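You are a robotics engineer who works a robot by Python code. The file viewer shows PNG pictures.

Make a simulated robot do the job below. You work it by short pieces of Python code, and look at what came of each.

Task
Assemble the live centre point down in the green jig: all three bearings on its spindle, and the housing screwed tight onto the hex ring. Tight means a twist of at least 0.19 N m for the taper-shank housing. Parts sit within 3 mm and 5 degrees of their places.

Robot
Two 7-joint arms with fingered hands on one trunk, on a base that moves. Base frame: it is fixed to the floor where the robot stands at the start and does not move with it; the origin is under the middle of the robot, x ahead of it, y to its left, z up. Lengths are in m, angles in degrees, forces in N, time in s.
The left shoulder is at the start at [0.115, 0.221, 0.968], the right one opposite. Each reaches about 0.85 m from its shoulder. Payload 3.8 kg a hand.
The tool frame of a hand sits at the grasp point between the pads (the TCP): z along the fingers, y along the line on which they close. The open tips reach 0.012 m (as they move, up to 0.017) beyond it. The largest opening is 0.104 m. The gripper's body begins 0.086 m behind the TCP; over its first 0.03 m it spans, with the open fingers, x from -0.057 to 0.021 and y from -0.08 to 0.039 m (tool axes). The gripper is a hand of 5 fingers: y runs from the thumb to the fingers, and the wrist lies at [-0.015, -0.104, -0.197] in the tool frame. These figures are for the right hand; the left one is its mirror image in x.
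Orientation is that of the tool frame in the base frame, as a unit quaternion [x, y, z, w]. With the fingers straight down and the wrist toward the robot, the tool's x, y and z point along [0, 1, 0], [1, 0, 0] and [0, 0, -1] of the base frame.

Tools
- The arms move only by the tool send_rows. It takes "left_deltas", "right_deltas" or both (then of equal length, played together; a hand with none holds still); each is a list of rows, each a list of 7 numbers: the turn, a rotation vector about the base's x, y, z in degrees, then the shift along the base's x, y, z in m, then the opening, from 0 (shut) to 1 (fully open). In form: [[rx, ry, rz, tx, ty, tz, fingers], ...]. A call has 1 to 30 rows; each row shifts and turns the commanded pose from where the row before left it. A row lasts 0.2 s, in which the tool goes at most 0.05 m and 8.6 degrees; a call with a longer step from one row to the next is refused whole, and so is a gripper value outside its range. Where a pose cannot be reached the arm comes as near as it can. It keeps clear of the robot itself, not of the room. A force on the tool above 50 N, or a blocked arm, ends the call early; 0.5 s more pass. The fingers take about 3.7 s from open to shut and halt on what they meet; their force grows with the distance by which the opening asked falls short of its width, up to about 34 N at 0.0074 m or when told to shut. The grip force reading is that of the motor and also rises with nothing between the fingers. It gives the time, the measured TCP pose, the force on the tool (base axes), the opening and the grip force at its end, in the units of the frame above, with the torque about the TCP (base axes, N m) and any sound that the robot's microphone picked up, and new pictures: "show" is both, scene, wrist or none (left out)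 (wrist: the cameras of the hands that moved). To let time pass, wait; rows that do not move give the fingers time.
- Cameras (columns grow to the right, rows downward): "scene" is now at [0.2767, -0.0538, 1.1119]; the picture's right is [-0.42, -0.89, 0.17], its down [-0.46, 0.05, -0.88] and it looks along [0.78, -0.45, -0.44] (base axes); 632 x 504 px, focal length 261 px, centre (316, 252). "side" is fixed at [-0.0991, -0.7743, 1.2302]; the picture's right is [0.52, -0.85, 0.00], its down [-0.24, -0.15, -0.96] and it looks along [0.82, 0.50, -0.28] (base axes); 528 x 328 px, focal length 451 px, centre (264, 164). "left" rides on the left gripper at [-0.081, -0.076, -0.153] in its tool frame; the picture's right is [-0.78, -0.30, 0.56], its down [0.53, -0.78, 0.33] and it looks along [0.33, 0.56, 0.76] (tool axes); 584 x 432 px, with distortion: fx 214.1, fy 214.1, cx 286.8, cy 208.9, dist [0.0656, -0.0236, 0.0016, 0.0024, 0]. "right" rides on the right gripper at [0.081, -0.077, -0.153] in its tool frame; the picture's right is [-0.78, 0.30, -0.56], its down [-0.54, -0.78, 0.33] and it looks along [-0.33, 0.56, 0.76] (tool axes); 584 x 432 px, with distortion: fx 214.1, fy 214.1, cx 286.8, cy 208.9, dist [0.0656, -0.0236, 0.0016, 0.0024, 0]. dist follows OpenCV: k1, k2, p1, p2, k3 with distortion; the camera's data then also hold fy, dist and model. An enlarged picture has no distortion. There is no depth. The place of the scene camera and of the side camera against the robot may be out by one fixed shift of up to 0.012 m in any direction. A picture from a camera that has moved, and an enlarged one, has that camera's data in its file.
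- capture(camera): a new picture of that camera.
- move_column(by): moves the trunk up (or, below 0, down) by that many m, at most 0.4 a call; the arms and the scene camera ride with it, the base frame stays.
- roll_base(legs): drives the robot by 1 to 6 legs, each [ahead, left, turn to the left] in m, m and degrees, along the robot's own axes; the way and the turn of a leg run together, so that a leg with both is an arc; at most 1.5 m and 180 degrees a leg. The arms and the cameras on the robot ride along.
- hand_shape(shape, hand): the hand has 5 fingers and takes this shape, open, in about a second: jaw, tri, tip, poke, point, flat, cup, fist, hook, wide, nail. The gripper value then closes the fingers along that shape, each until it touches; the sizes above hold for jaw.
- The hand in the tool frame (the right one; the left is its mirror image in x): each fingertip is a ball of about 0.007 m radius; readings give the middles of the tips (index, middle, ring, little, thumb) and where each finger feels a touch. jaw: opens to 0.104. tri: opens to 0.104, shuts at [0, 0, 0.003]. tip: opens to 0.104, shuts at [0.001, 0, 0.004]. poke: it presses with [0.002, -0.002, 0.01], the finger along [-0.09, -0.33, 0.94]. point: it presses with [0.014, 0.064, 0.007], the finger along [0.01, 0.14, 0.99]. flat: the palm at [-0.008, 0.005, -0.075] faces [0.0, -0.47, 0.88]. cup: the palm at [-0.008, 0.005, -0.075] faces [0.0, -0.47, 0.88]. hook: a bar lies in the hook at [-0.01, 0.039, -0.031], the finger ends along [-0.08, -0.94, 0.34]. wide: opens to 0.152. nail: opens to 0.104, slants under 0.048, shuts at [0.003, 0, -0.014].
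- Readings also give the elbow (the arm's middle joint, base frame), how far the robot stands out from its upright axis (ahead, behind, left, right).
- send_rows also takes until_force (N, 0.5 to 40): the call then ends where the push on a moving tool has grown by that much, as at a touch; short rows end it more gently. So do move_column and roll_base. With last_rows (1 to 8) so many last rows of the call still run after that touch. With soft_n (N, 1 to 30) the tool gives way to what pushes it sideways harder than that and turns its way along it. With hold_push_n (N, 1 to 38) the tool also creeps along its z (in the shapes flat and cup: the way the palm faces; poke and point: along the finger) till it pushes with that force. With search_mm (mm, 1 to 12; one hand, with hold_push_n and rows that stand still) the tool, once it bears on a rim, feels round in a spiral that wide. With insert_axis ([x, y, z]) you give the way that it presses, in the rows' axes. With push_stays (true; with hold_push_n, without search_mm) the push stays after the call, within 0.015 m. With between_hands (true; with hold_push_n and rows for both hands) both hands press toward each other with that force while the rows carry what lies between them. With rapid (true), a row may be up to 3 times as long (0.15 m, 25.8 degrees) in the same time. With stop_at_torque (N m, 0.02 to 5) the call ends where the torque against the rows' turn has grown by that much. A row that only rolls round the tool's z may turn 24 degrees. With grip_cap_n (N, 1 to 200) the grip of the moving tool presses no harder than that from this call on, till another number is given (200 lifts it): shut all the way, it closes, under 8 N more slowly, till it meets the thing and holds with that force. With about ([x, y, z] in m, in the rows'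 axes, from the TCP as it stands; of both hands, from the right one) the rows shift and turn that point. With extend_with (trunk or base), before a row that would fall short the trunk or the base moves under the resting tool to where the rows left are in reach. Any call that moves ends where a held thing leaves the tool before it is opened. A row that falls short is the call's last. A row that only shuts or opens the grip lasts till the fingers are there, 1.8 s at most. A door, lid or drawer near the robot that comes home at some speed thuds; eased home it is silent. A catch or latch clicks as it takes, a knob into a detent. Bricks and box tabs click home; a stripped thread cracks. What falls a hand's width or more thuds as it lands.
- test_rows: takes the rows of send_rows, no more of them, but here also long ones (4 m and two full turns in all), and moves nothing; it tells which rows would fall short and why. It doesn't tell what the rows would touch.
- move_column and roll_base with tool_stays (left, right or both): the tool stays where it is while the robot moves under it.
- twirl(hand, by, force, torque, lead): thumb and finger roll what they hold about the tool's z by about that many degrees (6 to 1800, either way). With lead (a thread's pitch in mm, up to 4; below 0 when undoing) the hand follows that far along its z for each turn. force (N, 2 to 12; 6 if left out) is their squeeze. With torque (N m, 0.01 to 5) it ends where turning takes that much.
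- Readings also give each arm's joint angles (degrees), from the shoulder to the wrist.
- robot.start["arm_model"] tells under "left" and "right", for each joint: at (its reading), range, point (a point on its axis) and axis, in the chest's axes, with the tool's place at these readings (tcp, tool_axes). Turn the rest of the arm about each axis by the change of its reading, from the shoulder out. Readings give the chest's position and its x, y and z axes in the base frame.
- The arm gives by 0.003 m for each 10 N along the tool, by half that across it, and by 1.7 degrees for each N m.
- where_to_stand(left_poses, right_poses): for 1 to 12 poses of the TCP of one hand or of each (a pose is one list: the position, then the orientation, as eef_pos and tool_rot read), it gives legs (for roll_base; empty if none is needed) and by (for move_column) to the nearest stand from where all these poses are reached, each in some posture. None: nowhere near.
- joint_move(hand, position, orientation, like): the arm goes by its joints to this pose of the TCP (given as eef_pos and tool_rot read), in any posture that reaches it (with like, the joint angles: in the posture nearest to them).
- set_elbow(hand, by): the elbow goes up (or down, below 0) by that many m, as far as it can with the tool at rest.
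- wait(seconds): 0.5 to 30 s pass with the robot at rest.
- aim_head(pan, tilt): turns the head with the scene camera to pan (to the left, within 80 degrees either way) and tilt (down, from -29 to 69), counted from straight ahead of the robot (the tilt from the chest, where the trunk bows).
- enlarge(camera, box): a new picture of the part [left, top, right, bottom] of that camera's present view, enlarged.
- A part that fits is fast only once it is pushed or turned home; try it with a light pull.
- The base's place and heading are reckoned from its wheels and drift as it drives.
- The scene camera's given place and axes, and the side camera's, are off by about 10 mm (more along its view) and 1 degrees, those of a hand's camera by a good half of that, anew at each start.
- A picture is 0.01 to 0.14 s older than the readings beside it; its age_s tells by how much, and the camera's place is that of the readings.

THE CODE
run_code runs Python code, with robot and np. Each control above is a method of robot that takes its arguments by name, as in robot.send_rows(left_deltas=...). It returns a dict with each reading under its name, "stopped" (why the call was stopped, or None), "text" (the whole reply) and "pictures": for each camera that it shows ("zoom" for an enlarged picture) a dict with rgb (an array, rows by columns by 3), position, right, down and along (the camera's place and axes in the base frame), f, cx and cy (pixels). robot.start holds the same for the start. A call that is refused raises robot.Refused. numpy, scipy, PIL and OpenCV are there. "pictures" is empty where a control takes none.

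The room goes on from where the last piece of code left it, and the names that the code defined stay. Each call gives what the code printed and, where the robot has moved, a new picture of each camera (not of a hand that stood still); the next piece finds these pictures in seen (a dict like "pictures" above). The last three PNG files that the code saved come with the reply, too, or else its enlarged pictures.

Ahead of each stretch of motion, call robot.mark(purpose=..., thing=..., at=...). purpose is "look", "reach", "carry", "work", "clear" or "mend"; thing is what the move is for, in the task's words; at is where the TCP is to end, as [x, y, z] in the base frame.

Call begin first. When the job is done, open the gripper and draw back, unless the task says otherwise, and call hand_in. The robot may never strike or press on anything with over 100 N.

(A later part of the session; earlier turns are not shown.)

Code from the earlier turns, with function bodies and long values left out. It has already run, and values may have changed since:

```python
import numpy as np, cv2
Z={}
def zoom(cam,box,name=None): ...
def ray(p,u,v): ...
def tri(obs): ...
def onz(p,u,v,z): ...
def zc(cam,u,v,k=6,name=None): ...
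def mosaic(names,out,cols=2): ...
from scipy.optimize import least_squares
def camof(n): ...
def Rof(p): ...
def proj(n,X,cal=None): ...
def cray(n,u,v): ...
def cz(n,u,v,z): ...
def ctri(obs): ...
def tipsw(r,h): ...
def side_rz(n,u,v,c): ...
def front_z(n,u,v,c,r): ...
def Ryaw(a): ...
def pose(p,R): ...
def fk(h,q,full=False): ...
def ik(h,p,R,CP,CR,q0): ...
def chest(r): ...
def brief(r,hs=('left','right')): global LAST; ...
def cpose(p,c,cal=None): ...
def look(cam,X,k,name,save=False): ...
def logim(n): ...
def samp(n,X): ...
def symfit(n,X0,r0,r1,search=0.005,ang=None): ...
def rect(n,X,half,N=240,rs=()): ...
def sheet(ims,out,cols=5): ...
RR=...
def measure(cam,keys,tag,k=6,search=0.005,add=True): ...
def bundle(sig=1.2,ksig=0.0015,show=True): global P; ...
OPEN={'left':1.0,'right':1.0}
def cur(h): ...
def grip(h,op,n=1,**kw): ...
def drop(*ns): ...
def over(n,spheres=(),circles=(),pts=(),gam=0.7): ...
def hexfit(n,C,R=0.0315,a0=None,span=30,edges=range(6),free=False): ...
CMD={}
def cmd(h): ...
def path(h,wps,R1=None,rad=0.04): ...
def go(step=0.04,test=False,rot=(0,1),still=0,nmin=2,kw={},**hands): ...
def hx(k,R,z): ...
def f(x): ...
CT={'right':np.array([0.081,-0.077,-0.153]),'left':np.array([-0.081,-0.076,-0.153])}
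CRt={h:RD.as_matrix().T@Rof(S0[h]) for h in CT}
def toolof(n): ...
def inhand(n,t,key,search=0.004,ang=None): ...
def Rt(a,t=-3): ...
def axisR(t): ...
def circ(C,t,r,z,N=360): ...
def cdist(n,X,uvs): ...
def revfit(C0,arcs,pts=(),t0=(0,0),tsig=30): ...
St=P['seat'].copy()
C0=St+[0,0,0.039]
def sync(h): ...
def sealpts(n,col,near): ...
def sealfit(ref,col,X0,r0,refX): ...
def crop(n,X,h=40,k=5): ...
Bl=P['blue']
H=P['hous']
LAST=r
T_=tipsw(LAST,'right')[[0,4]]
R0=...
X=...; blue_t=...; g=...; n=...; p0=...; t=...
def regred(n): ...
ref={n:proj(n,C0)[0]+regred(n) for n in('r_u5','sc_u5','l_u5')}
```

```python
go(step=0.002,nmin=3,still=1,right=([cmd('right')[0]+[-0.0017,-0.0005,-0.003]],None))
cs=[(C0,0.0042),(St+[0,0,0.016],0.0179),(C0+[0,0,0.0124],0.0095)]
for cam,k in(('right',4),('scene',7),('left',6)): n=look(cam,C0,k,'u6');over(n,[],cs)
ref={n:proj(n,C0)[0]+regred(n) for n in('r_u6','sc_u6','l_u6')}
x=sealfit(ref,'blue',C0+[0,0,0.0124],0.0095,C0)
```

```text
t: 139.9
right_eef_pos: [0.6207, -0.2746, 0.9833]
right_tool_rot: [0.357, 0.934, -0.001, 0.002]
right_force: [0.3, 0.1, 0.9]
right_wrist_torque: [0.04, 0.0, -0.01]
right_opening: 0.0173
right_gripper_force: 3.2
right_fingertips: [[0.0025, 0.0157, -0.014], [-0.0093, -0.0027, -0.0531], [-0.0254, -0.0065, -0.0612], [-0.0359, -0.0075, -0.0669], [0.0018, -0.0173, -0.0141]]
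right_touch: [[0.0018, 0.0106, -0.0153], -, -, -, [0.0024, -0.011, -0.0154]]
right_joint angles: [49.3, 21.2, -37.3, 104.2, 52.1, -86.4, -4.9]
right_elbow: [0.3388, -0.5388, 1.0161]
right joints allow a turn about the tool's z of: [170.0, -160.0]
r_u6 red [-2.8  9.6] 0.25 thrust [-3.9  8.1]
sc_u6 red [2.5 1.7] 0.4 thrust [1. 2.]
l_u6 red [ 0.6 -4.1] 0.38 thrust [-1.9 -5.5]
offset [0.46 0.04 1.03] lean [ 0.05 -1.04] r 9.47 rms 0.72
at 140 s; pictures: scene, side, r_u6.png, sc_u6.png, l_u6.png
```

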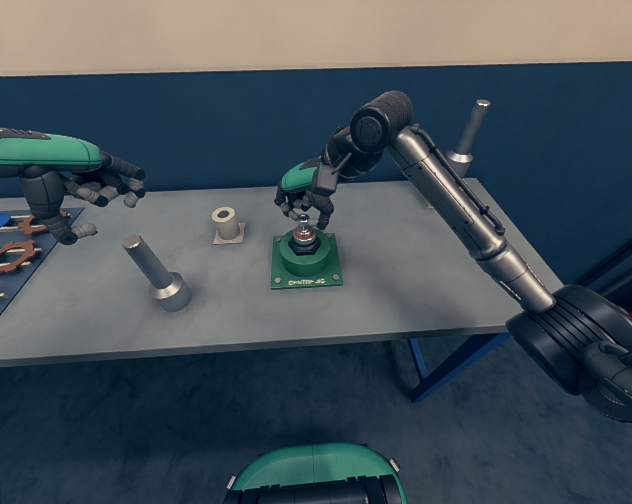

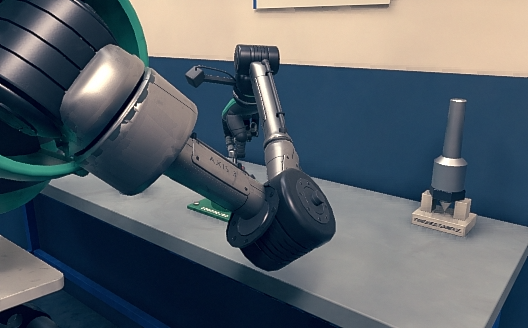

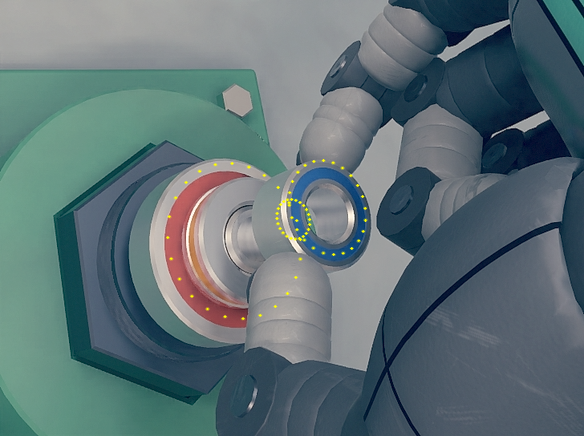

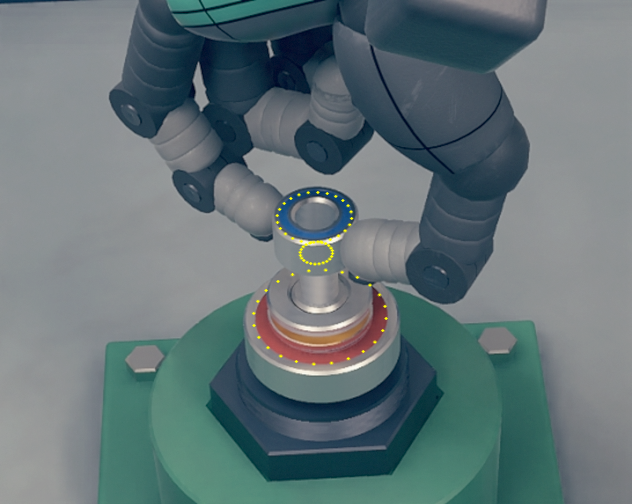

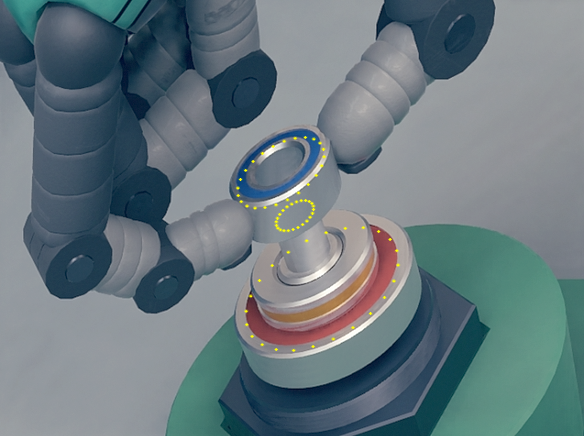

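```python
go(step=0.003,kw=dict(until_force=2.5),right=([cmd('right')[0]+[0,0,-0.0178]],None))
cs=[(C0,0.0042),(St+[0,0,0.016],0.0179),(C0+[0,0,-0.004],0.0095)]
for cam,k in(('right',4),('scene',7),('left',6)): n=look(cam,C0,k,'u7');over(n,[],cs)
ref={n:proj(n,C0)[0]+regred(n) for n in('r_u7','sc_u7','l_u7')}
x=sealfit(ref,'blue',C0+[0,0,-0.004],0.0095,C0)
```

```text
t: 142.4
right_eef_pos: [0.62, -0.2742, 0.9675]
right_tool_rot: [0.357, 0.934, -0.001, 0.002]
right_force: [0.2, -0.1, -0.4]
right_wrist_torque: [-0.01, 0.03, 0.0]
right_opening: 0.0173
right_gripper_force: 2.6
right_fingertips: [[0.0025, 0.0157, -0.014], [-0.0093, -0.0027, -0.0531], [-0.0254, -0.0065, -0.0612], [-0.0359, -0.0075, -0.0669], [0.0018, -0.0173, -0.0141]]
right_touch: [[0.0023, 0.012, -0.0125], -, -, -, [0.0011, -0.0111, -0.0149]]
right_joint angles: [47.6, 21.6, -37.8, 104.0, 51.3, -84.7, -5.7]
right_elbow: [0.3301, -0.5379, 1.0123]
right joints allow a turn about the tool's z of: [80.0, -160.0]
stopped in row 10 (right hand): the force on the tool changed by as much as was asked; the commanded pose now lies on the row's line, as far along as the tool got
r_u7 red [-2.   7.4] 0.28 thrust [33.8 -5.3]
sc_u7 red [3.  1.8] 0.41 thrust [-13.5  17.1]
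l_u7 red [ 0.4 -4.1] 0.4 thrust [12.1  2.8]
offset [ 0.35 -0.19  2.14] lean [ 0.33 -1.52] r 9.48 rms 0.94
at 142 s; pictures: scene, right, side, r_u7.png, sc_u7.png, l_u7.png
```

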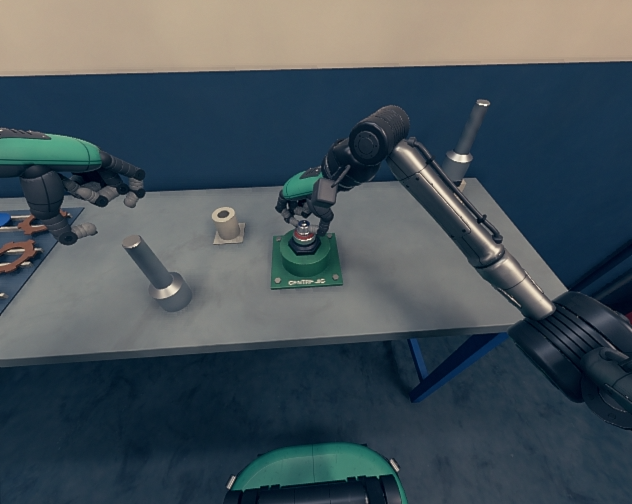

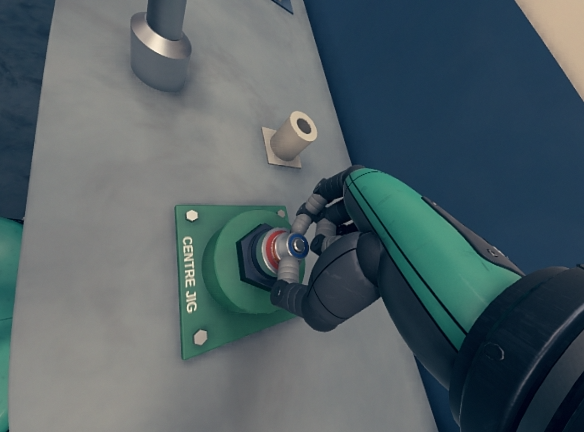

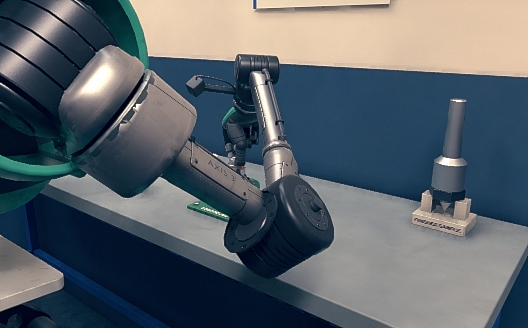

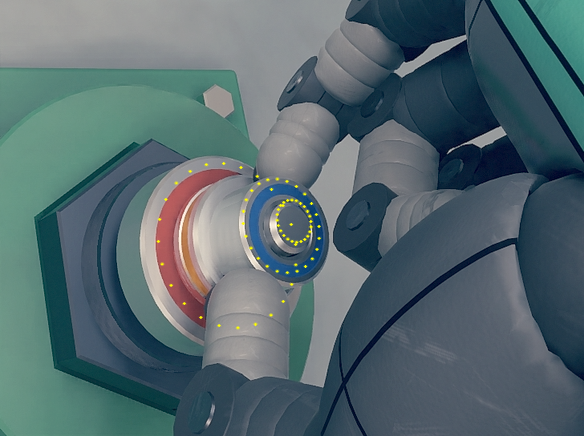

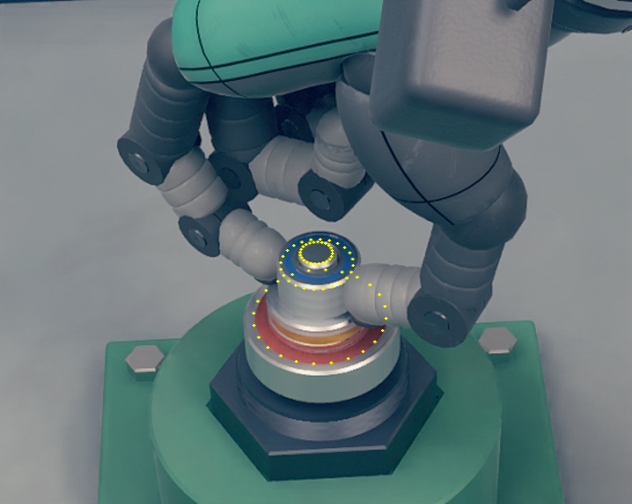

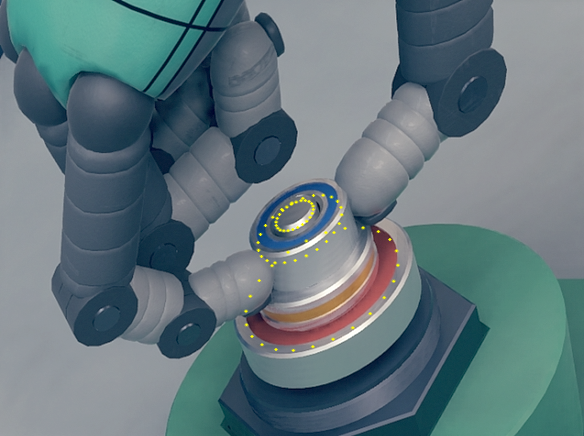

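```python
def viewpix(h,p,R,X):
    o=np.array(p)+R.apply(CT[h]);Y=(np.atleast_2d(X)-o)@(R.as_matrix()@CRt[h]);return (286.8+214.1*Y[:,0]/Y[:,2]).round(),(208.9+214.1*Y[:,1]/Y[:,2]).round()
park=np.array([0.50,-0.56,0.97]);Rp=Rt(45,-12)
print(viewpix('right',park,Rp,[St,St+[0,0,0.06],St+[0,0,0.15]]))
sync('right')
robot.mark(purpose='clear',thing='blue bearing',at=list(park))
grip('right',0.31,1)
p0=cmd('right')[0]
mv=dict(right=([p0+[0,0,0.03],p0+[0,0,0.05],park],Rp))
t=go(test=True,rot=(0.25,1),**mv);print(t['text'])
if 'every row is in reach' in t['text']: go(step=0.035,rot=(0.25,1),**mv)
robot.mark(purpose='reach',thing='housing',at=[H[0],H[1],1.025])
r=robot.hand_shape(shape='tri',hand='left');OPEN['left']=1.0;LAST=r
cs=[(C0,0.0042),(St+[0,0,0.016],0.0179),(C0+[0,0,-0.004],0.0095)]
for cam,k in(('right',6),('side',7),('left',6)): n=look(cam,C0-[0,0,0.02],k,'v0');over(n,[],cs)
```

```text
(array([255., 275., 317.]), array([ 81.,  47., -22.]))
commanded [ 0.6197 -0.2746  0.9661] measured [ 0.62   -0.2742  0.9675]
t: 143.9
right_eef_pos: [0.6187, -0.2742, 0.9669]
right_tool_rot: [0.357, 0.934, -0.001, 0.002]
right_force: [-0.4, 0.0, 0.2]
right_mean force: [0.31, -0.12, 0.28]
right_wrist_torque: [-0.02, 0.03, -0.01]
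right_opening: 0.0319
right_gripper_force: 0.1
right_fingertips: [[0.002, 0.0228, -0.0133], [-0.0088, -0.0041, -0.0476], [-0.025, -0.0071, -0.056], [-0.0368, -0.0076, -0.0625], [0.002, -0.024, -0.0147]]
right_joint angles: [47.5, 21.7, -37.9, 104.2, 51.2, -84.6, -5.6]
right_elbow: [0.3301, -0.5379, 1.0123]
right joints allow a turn about the tool's z of: [80.0, -160.0]
every row is in reach
right fingertips at the last pose, as now bent (base frame): [[0.513, -0.545, 0.987], [0.497, -0.576, 1.016], [0.505, -0.591, 1.023], [0.512, -0.601, 1.029], [0.48, -0.577, 0.979]]
t: 147.4
right_eef_pos: [0.4996, -0.5592, 0.9698]
right_tool_rot: [0.383, 0.918, 0.098, 0.04]
right_force: [1.1, -0.2, -1.1]
right_wrist_torque: [0.02, 0.01, -0.01]
right_opening: 0.0319
right_gripper_force: 0.0
right_fingertips: [[0.002, 0.0228, -0.0133], [-0.0088, -0.0041, -0.0476], [-0.025, -0.0071, -0.056], [-0.037, -0.0089, -0.0619], [0.002, -0.024, -0.0147]]
right_joint angles: [-2.8, 46.1, 24.0, 117.9, 86.9, -81.0, -40.3]
right_elbow: [0.1129, -0.6411, 1.0023]
right joints allow a turn about the tool's z of: [110.0, -160.0]
at 149 s; pictures: scene, right, left, side, r_v0.png, sd_v0.png, l_v0.png
```

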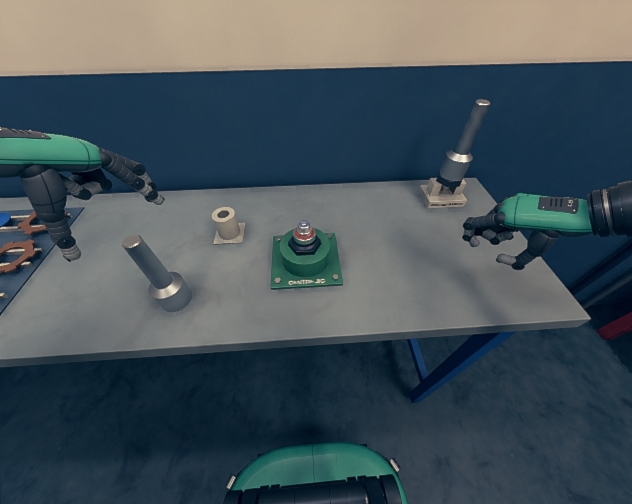

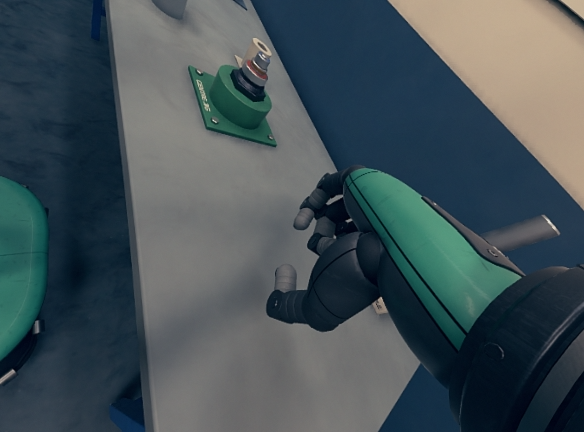

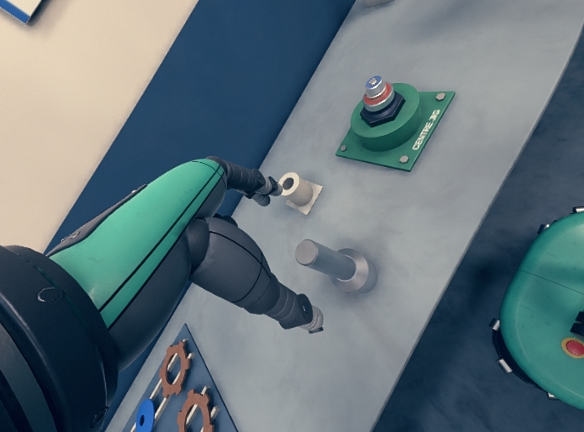

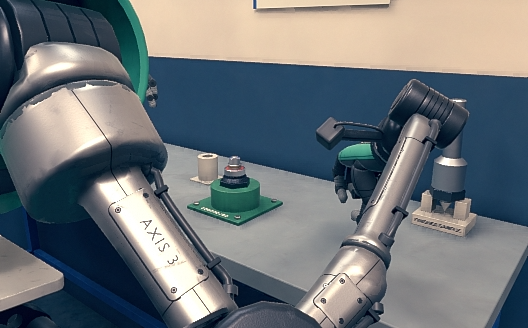

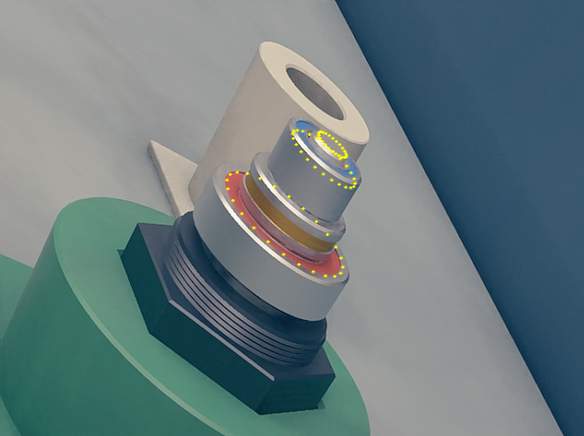

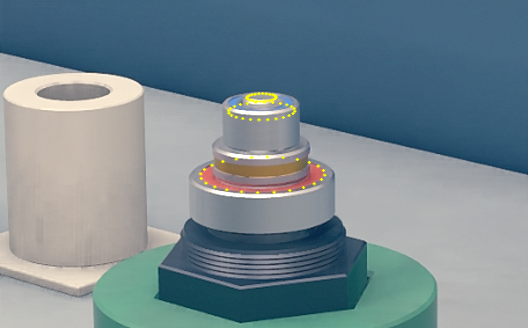

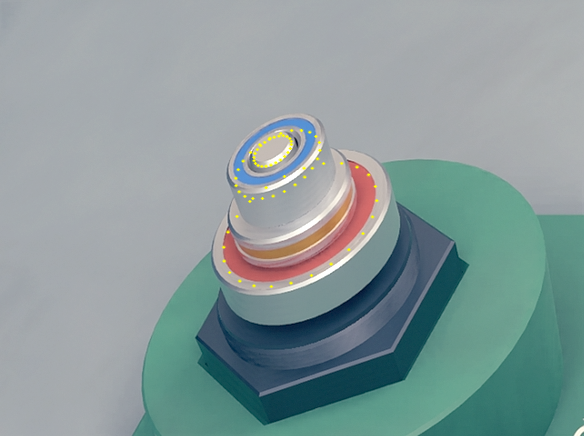

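```python
def elev(n,c,z0,z1,half,px=12):
    o,_=cpose(Z[n],camof(n));d=np.array([c[0]-o[0],c[1]-o[1],0]);d/=np.linalg.norm(d);e=np.array([d[1],-d[0],0])
    zs=np.arange(z1,z0,-1e-3/px);ys=np.arange(-half,half,1e-3/px)
    G=np.array([c[0],c[1],0])+ys[None,:,None]*e+zs[:,None,None]*np.array([0,0,1.])
    uv=(proj(n,G.reshape(-1,3))-0.5).astype(np.float32).reshape(len(zs),len(ys),2)
    im=cv2.remap(Z[n]['rgb'],uv[...,0],uv[...,1],cv2.INTER_CUBIC);im=(255*(im/255.)**0.7).astype(np.uint8)
    for k in range(int(round((z1-z0)*1e3))):
        cv2.line(im,(0,k*px),(12 if k%5==0 else 5,k*px),(255,255,0),1)
        if k%5==0: cv2.putText(im,'%.0f'%((z1-k*1e-3-c[2])*1e3),(14,k*px+4),0,0.4,(255,255,0),1)
    im[::6,len(ys)//2]=(255,255,0)
    return im
sheet([elev('sd_v0',St,St[2]-0.025,St[2]+0.045,0.028),elev('r_v0',St,St[2]-0.025,St[2]+0.045,0.028)],'m')
print('blue on bench: top',front_z('sd_b13',311,270,Bl,0.011),'bottom',front_z('sd_b13',310,298,Bl,0.011))
for nm,v,r_ in [('blue top edge',120,0.011),('blue bottom',153,0.011),('thrust top',163,0.014),('thrust bottom',187,0.014),('red top',198,0.021),('red bottom',233,0.021),('ring top',258,0.0235)]: print(nm,front_z('sd_v0',262,v,St,r_))
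```

```text
blue on bench: top 0.8913 bottom 0.8806
blue top edge 0.9835
blue bottom 0.9738
thrust top 0.9717
thrust bottom 0.9646
red top 0.9635
red bottom 0.9531
ring top 0.9465
at 149 s; pictures: m.png
```

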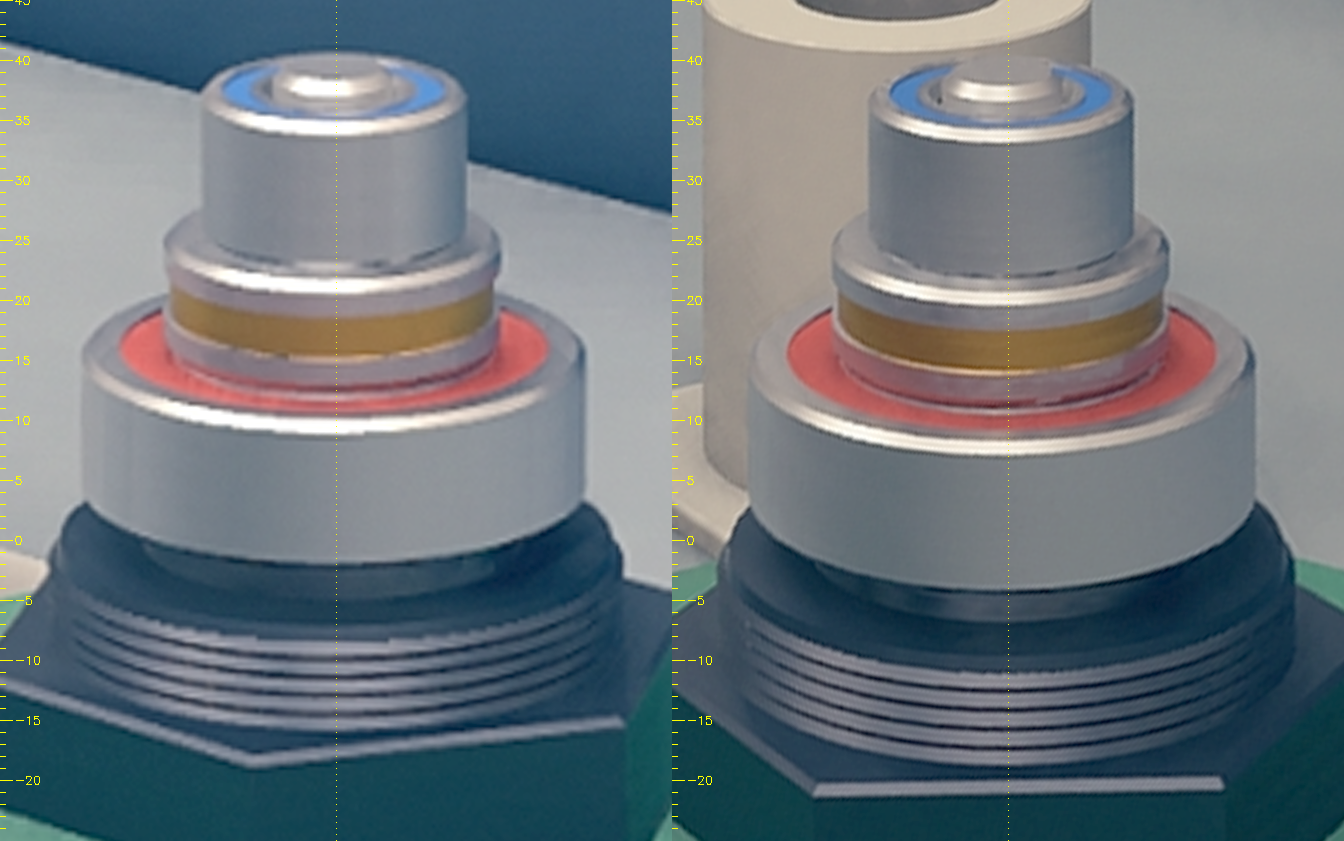

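```python
n=look('left',H,4,'h0');X=symfit(n,H,*RR['hous']);print(X-H,toolof(n)[0])
g=np.array([H[0],H[1],H[2]-0.021])-Ryaw(-40).apply([0,0.001,0])
go(step=0.008,nmin=11,left=([g+[0,0,0.03],g],Rt(-40,-1),0.40))
n=look('left',H-[0,0,0.02],3,'h1');X=symfit(n,H,*RR['hous']);p0,R0=toolof(n);t=R0.inv().apply(X-p0);print(t,X-H,p0);over(n,tipsw(LAST,'left')[[0,1,4]],[(X,0.0117)])
if abs(t[0])<0.002:
    grip('left',0.0,4,grip_cap_n=24)
    n=look('left',H-[0,0,0.02],3,'h2');X=symfit(n,H,*RR['hous']);p0,R0=toolof(n);h_t=R0.inv().apply(X-p0);print(h_t,X-H,p0);over(n,[],[(X,0.0117)])
n=look('scene',H-[0,0,0.07],3,'h2');over(n,[],[(H,0.0117),(H-[0,0,0.16],0.028)]);
```

```text
[ 0.0006 -0.0004  0.    ] [ 0.5767 -0.0208  1.0746]
t: 151.0
left_eef_pos: [0.5762, -0.0197, 1.0203]
left_tool_rot: [0.907, 0.421, 0.004, 0.012]
left_force: [-0.1, -0.2, 0.3]
left_wrist_torque: [-0.04, 0.03, -0.03]
left_opening: 0.0427
left_gripper_force: 0.1
left_fingertips: [[-0.0087, 0.0277, 0.0048], [0.0086, 0.0281, 0.0037], [0.0257, -0.0067, -0.0547], [0.0368, -0.0079, -0.0608], [0.0001, -0.0285, 0.0033]]
left_joint angles: [76.1, 87.0, -67.5, 130.6, 83.9, -55.6, 12.7]
left_elbow: [0.2717, 0.2968, 1.194]
left joints allow a turn about the tool's z of: [190.0, -140.0]
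[ 0.0004  0.0026 -0.0203] [ 0.0003 -0.0005  0.    ] [ 0.5754 -0.0198  1.0208]
t: 153.6
left_eef_pos: [0.5763, -0.0201, 1.0204]
left_tool_rot: [0.907, 0.421, 0.004, 0.012]
left_force: [-0.8, 0.0, 0.2]
left_mean force: [0.28, -0.36, 0.21]
left_wrist_torque: [-0.04, 0.01, -0.01]
left_opening: 0.0202
left_gripper_force: 20.4
left_fingertips: [[-0.0089, 0.017, 0.0046], [0.0088, 0.016, 0.0033], [0.0247, -0.007, -0.0644], [0.0355, -0.0078, -0.0688], [-0.0008, -0.0167, 0.0019]]
left_touch: [[-0.0056, 0.0145, 0.0046], [0.0072, 0.0135, 0.0045], -, -, [0.0006, -0.0118, 0.0023]]
left_joint angles: [76.1, 86.9, -67.5, 130.7, 83.8, -55.6, 12.7]
left_elbow: [0.2717, 0.2968, 1.194]
left joints allow a turn about the tool's z of: [190.0, -140.0]
[ 0.0007  0.0024 -0.0202] [ 0.0004 -0.0005  0.    ] [ 0.5754 -0.0202  1.0209]
at 154 s; pictures: scene, left, side, l_h1.png, l_h2.png, sc_h2.png
```

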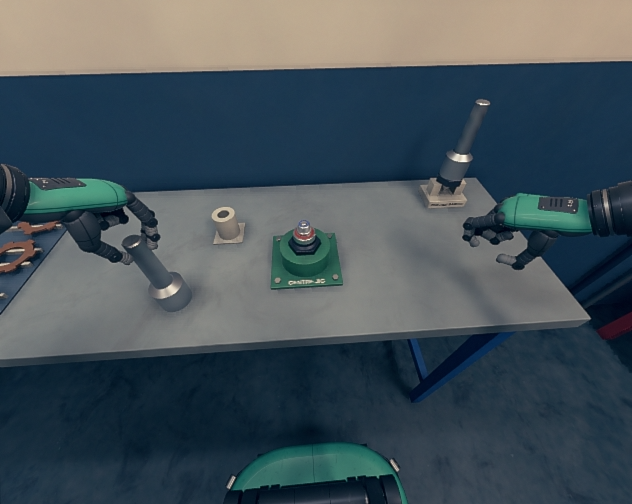

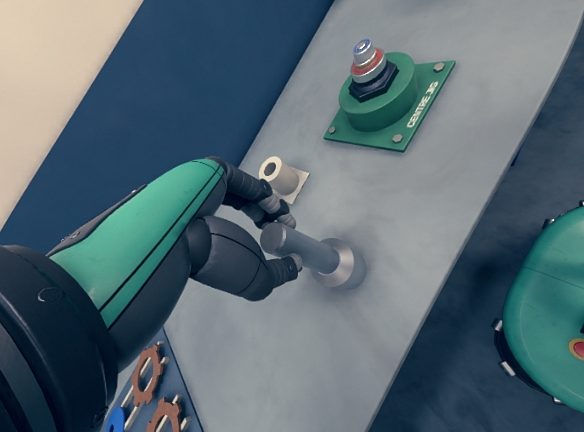

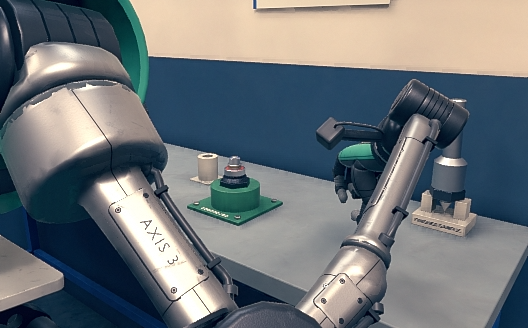

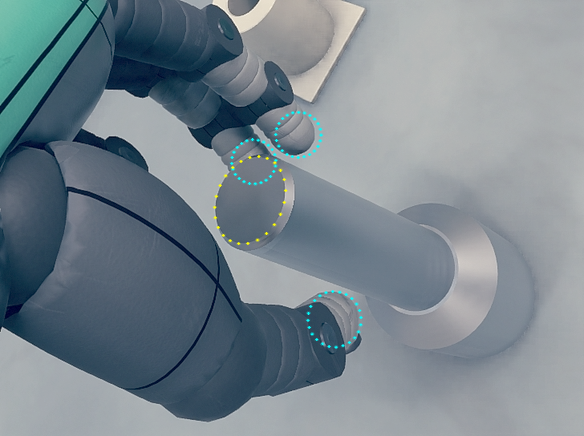

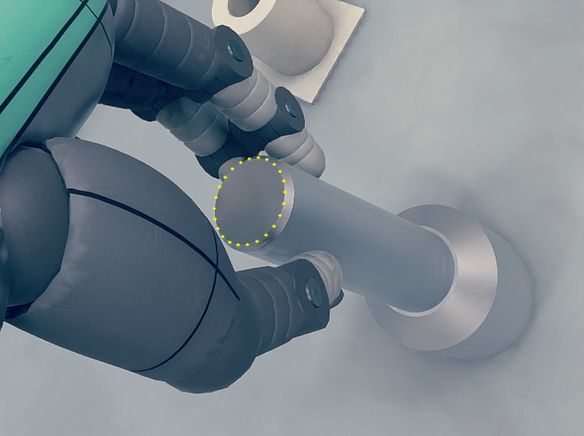

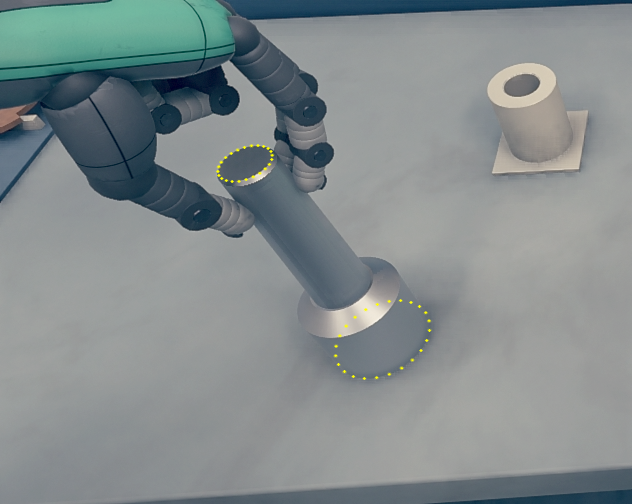

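```python
robot.mark(purpose='carry',thing='housing',at=[St[0],St[1],1.087])
go(step=0.003,still=4,left=([cmd('left')[0]+[0.0003,-0.0003,0.009]],None))
n=look('left',H-[0,0,0.013],3,'h3');t,X=inhand(n,h_t,'hous',0.006);print(t,h_t,X);over(n,[],[(X,0.0117),(X-[0,0,0.112],0.028)])
n=look('scene',H-[0,0,0.07],3,'h3');over(n,[],[(H,0.0117),(H-[0,0,0.16],0.028)]);
```

```text
t: 155.5
left_eef_pos: [0.5776, -0.0187, 1.0263]
left_tool_rot: [0.907, 0.421, 0.003, 0.011]
left_force: [0.6, -0.2, -11.5]
left_mean force: [0.12, -0.01, -11.32]
left_wrist_torque: [-0.02, 0.01, 0.02]
left_opening: 0.0177
left_gripper_force: 23.9
left_fingertips: [[-0.0089, 0.017, 0.0046], [0.0088, 0.016, 0.0033], [0.0249, -0.0034, -0.0646], [0.0364, -0.0059, -0.0716], [0.0004, -0.017, 0.004]]
left_touch: [[-0.0063, 0.0126, 0.0044], [0.0072, 0.012, 0.0038], -, -, [-0.0007, -0.0116, 0.0034]]
left_joint angles: [76.5, 86.6, -66.8, 130.4, 84.4, -56.6, 12.8]
left_elbow: [0.2734, 0.2982, 1.1959]
left joints allow a turn about the tool's z of: [190.0, -160.0]
[-0.0002  0.0014 -0.0202] [ 0.0007  0.0024 -0.0202] [ 0.5792 -0.0205  1.0456]
at 156 s; pictures: scene, left, side, l_h3.png, sc_h3.png
```

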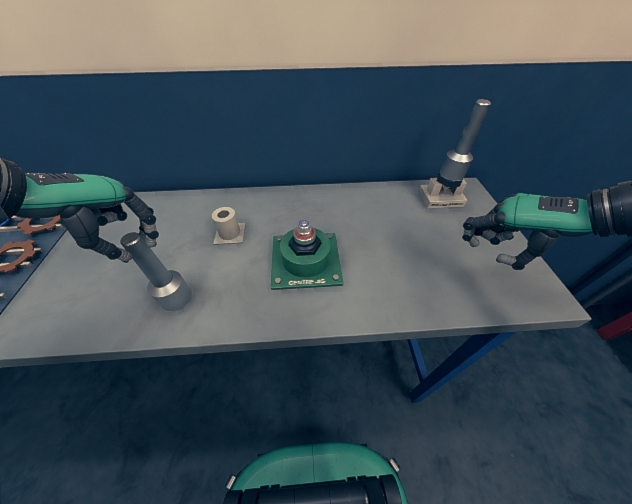

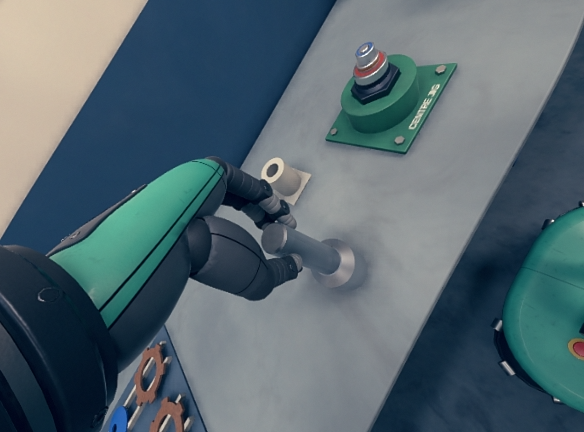

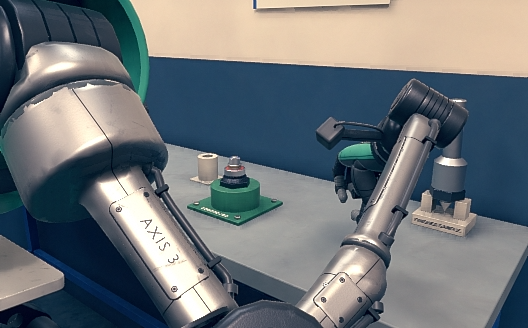

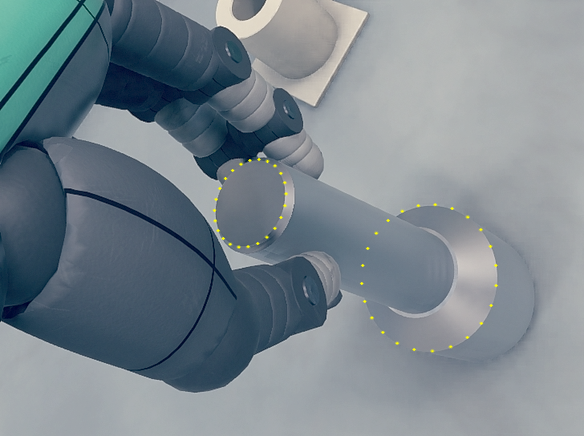

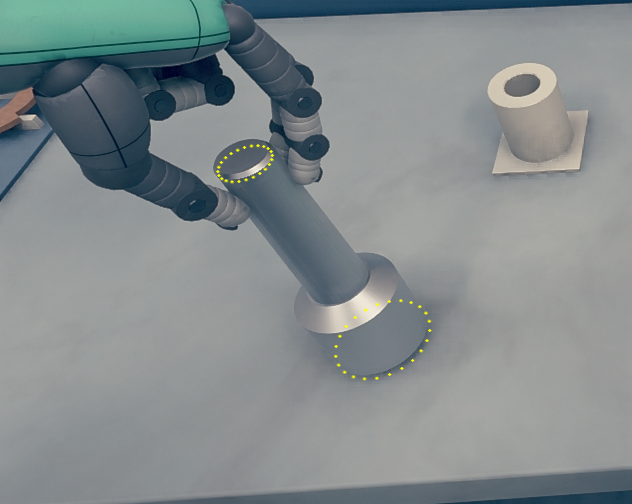

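```python
h3=t.copy()
go(step=0.012,still=2,left=([[0.585,-0.07,1.036],[0.595,-0.135,1.042]],Rt(-40,-1)))
n=look('left',cur('left')[0],3,'h4');t,X=inhand(n,h_t,'hous',0.006);print(t,h3,X);over(n,[],[(X,0.0117),(X-[0,0,0.112],0.028)])
n=look('side',X-[0,0,0.08],3,'h4');over(n,[],[(X,0.0117),(X-[0,0,0.16],0.028)]);
```

```text
t: 159.2
left_eef_pos: [0.5953, -0.1349, 1.0425]
left_tool_rot: [0.907, 0.421, 0.003, 0.011]
left_force: [0.4, 0.1, -10.4]
left_mean force: [-0.33, -0.04, -11.2]
left_wrist_torque: [0.0, 0.02, 0.0]
left_opening: 0.0177
left_gripper_force: 23.9
left_fingertips: [[-0.0089, 0.017, 0.0046], [0.0088, 0.016, 0.0033], [0.0249, -0.0034, -0.0646], [0.0364, -0.0059, -0.0716], [0.0005, -0.0166, 0.0023]]
left_touch: [[-0.0067, 0.0133, 0.0034], [0.0069, 0.0125, 0.0049], -, -, [0.0004, -0.0119, 0.003]]
left_joint angles: [81.5, 61.8, -68.4, 125.3, 71.4, -68.0, 31.1]
left_elbow: [0.3833, 0.2371, 1.1687]
left joints allow a turn about the tool's z of: [190.0, -160.0]
[-0.0001  0.0013 -0.0202] [-0.0002  0.0014 -0.0202] [ 0.5957 -0.1364  1.0622]
at 159 s; pictures: scene, left, side, l_h4.png, sd_h4.png
```

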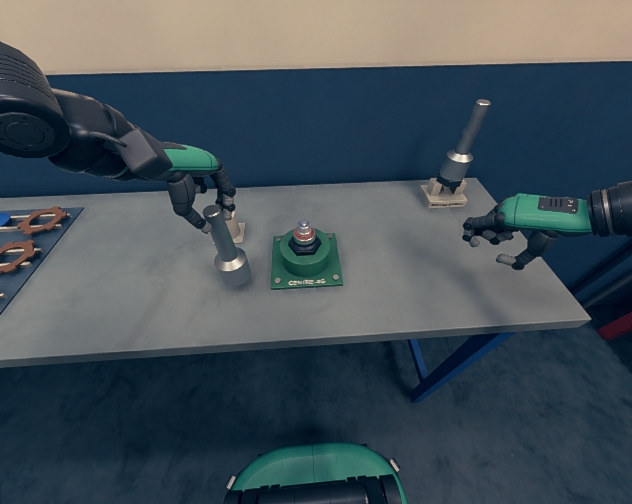

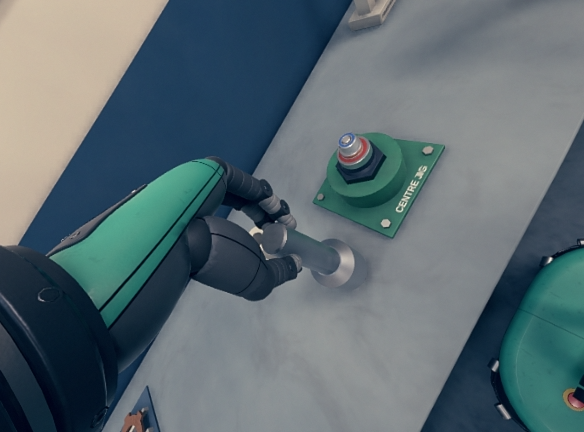

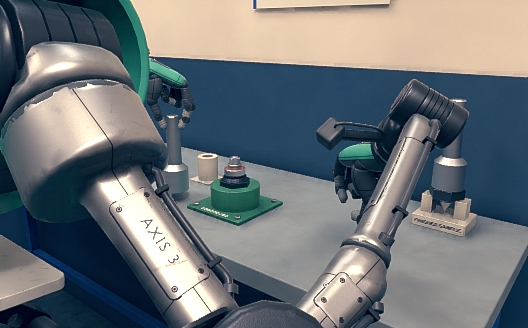

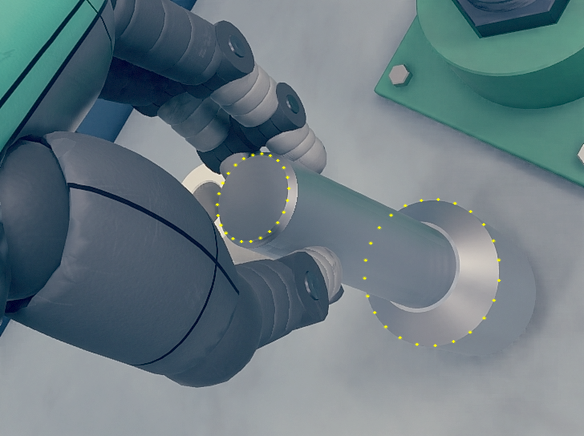

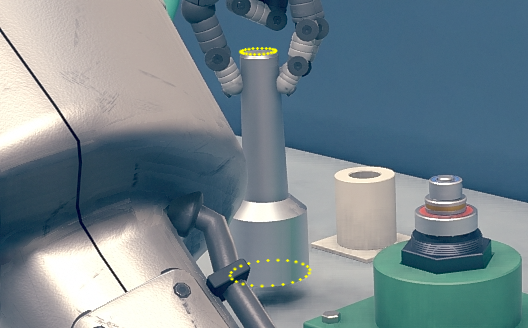

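```python
p0=cmd('left')[0];Rj=Rt(-15,-1)
g=np.array([St[0],St[1],0.9715+0.1415+0.001])-Ryaw(-15).apply([0,0.0012,0])
mv=dict(left=([[0.60,-0.17,1.15],[g[0],g[1],1.15],[g[0],g[1],1.133],g],Rj))
t=go(test=True,rot=(0.1,0.8),**mv);print(t['text'])
if 'every row is in reach' in t['text']:
    go(step=0.014,still=3,rot=(0.1,0.8),**mv)
    Hb=np.array([St[0],St[1],0.9715]);cs=[(Hb,0.028),(Hb+[0,0,0.048],0.028),(St+[0,0,0.016],0.0179),(St,0.0227)]
    n=look('left',cur('left')[0],3,'h5');t,X=inhand(n,h_t,'hous',0.006);print(t,h3,X)
    for cam,k in(('scene',6),('side',6),('right',6)): n=look(cam,Hb+[0,0,0.005],k,'h5');over(n,[],cs)
```

```text
every row is in reach
left fingertips at the last pose, as now bent (base frame): [[0.634, -0.286, 1.11], [0.637, -0.269, 1.11], [0.621, -0.247, 1.179], [0.622, -0.235, 1.185], [0.603, -0.269, 1.112]]
t: 166.0
left_eef_pos: [0.6185, -0.2732, 1.1136]
left_tool_rot: [0.795, 0.606, 0.007, 0.009]
left_force: [-0.4, 0.5, -11.2]
left_mean force: [0.04, 0.12, -11.36]
left_wrist_torque: [-0.01, 0.03, 0.01]
left_opening: 0.017
left_gripper_force: 23.9
left_fingertips: [[-0.0087, 0.0169, 0.0041], [0.0088, 0.016, 0.0033], [0.0249, -0.0034, -0.0646], [0.0364, -0.0059, -0.0716], [0.0007, -0.0173, 0.0027]]
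left_touch: [[-0.0062, 0.0131, 0.0044], [0.0074, 0.0127, 0.0047], -, -, [0.0004, -0.012, 0.0025]]
left_joint angles: [97.6, 26.5, -74.5, 106.4, 60.7, -91.6, 67.3]
left_elbow: [0.4764, 0.0861, 1.2179]
left joints allow a turn about the tool's z of: [150.0, -120.0]
[ 0.0033  0.0048 -0.0202] [-0.0002  0.0014 -0.0202] [ 0.6241 -0.2712  1.133 ]
at 166 s; pictures: scene, left, side, sc_h5.png, sd_h5.png, r_h5.png
```

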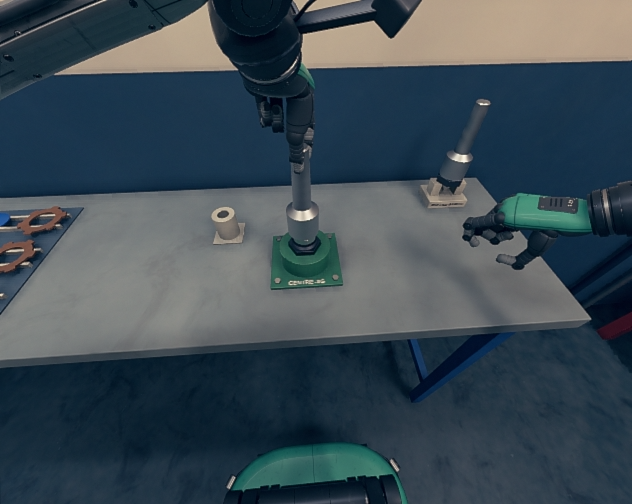

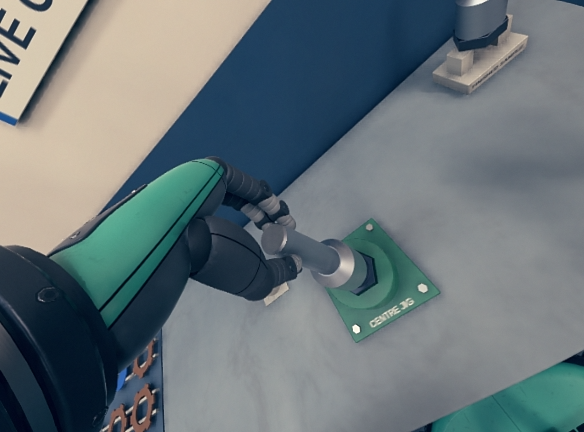

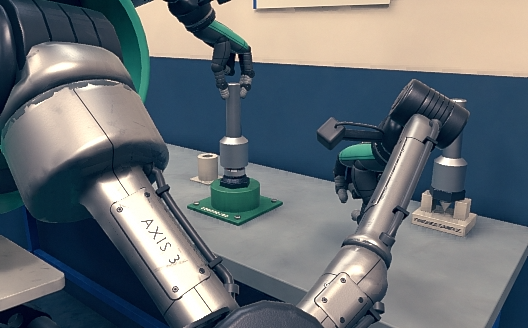

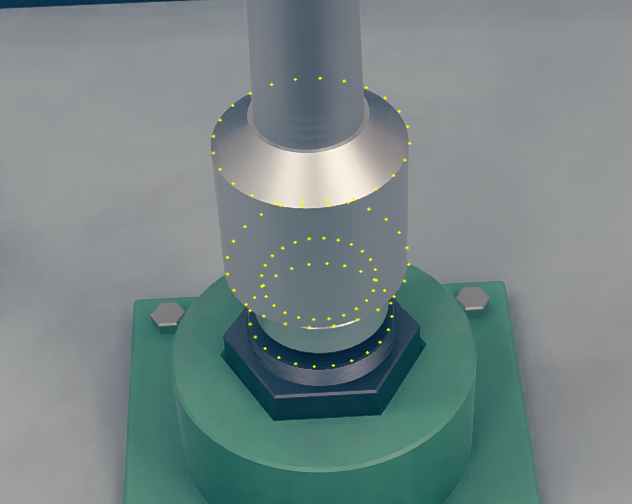

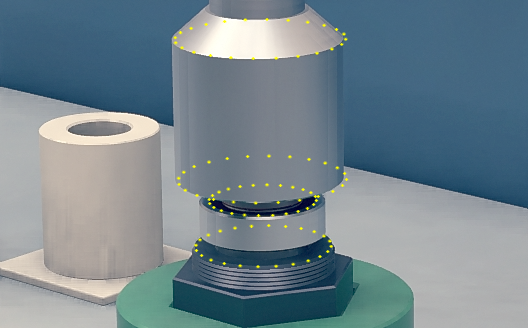

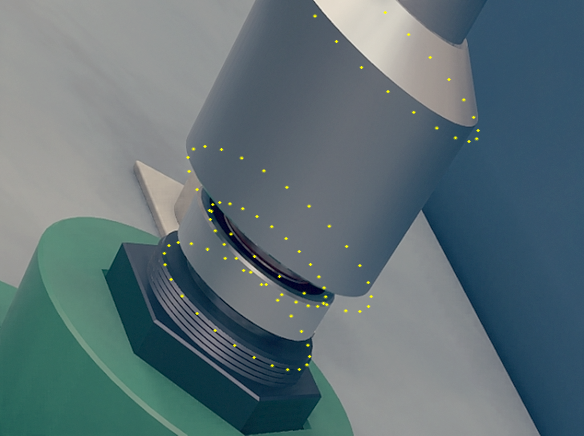

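```python
def silh(n,c,z0,z1,r,w=0.003):
    o,_=cpose(Z[n],camof(n));d=np.array([c[0]-o[0],c[1]-o[1],0]);d/=np.linalg.norm(d);e=np.array([d[1],-d[0],0])
    zs=np.linspace(z0,z1,25);out=[]
    for sgn in(-1,1):
        ys=sgn*r+np.arange(-w,w,0.00005);G=np.array([c[0],c[1],0])+ys[None,:,None]*e+zs[:,None,None]*np.array([0,0,1.])
        I=samp(n,G);g=np.median(np.linalg.norm(I[:,6:]-I[:,:-6],axis=-1),0);out.append((ys[3:-3],g/g.max()))
    (a,ga),(b,gb)=out;S=ga[:,None]+gb[None,:]-(((b[None,:]-a[:,None])/2-r)/0.0006)**2;i,j=np.unravel_index(S.argmax(),S.shape)
    return e[:2],(a[i]+b[j])/2*1e3,(b[j]-a[i])/2*1e3
def hmeasure(zb,tag,red=True):
    A=[];b=[];A2=[];b2=[]
    for cam in('scene','side','right'):
        n=look(cam,[St[0],St[1],(zb+0.04+0.93)/2],6,tag)
        e,m,r=silh(n,St,zb+0.006,zb+0.03,0.028);_,m2,r2=silh(n,St,St[2]+0.006,St[2]+0.013,0.021,0.002) if red else (0,0,0);_,m3,r3=silh(n,St,0.905,0.927,0.0505,0.003)
        if red: REG[cam]=m2
        print(n,'housing %.2f r %.2f | red %.2f r %.2f | jig %.2f r %.2f'%(m,r,m2,r2,m3,r3));A.append(e);b.append(m-REG[cam])
        if cam!='right':
            n=look(cam,[St[0],St[1],zb+0.08],4,tag+'b');e,m4,r4=silh(n,St,zb+0.095,zb+0.105,0.0146,0.004);print('   shank %.2f r %.2f'%(m4,r4));A2.append(e);b2.append(m4-m)
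    x=np.linalg.lstsq(np.array(A),np.array(b),rcond=None)[0];l=np.degrees(np.linalg.solve(np.array(A2),np.array(b2))/82)
    print('offset',x.round(2),'res',(np.array(A)@x-b).round(2),'lean',l.round(2));return x,l
REG={}
x,l=hmeasure(0.9715,'h6')
t,X=inhand('l_h5',h3,'hous',0.0015);print(t,h3);over('l_h5',[],[(X,0.0117),(X-[0,0,0.112],0.028)])
sheet([elev(n,St,St[2]-0.025,St[2]+0.06,0.034,7) for n in('sc_h6','sd_h6','r_h6')],'m')
```

```text
sc_h6 housing -0.60 r 28.15 | red 1.80 r 21.00 | jig 0.23 r 50.62
   shank -0.20 r 14.65
sd_h6 housing -0.80 r 28.05 | red -0.30 r 21.05 | jig 0.40 r 50.25
   shank -0.88 r 14.62
r_h6 housing -2.00 r 28.05 | red -1.30 r 21.05 | jig -0.35 r 50.60
offset [1.31 2.09] res [ 0.15 -0.47  0.38] lean [-0.42 -0.23]
[ 0.      0.0008 -0.0203] [-0.0002  0.0014 -0.0202]
at 166 s; pictures: l_h5.png, m.png
```

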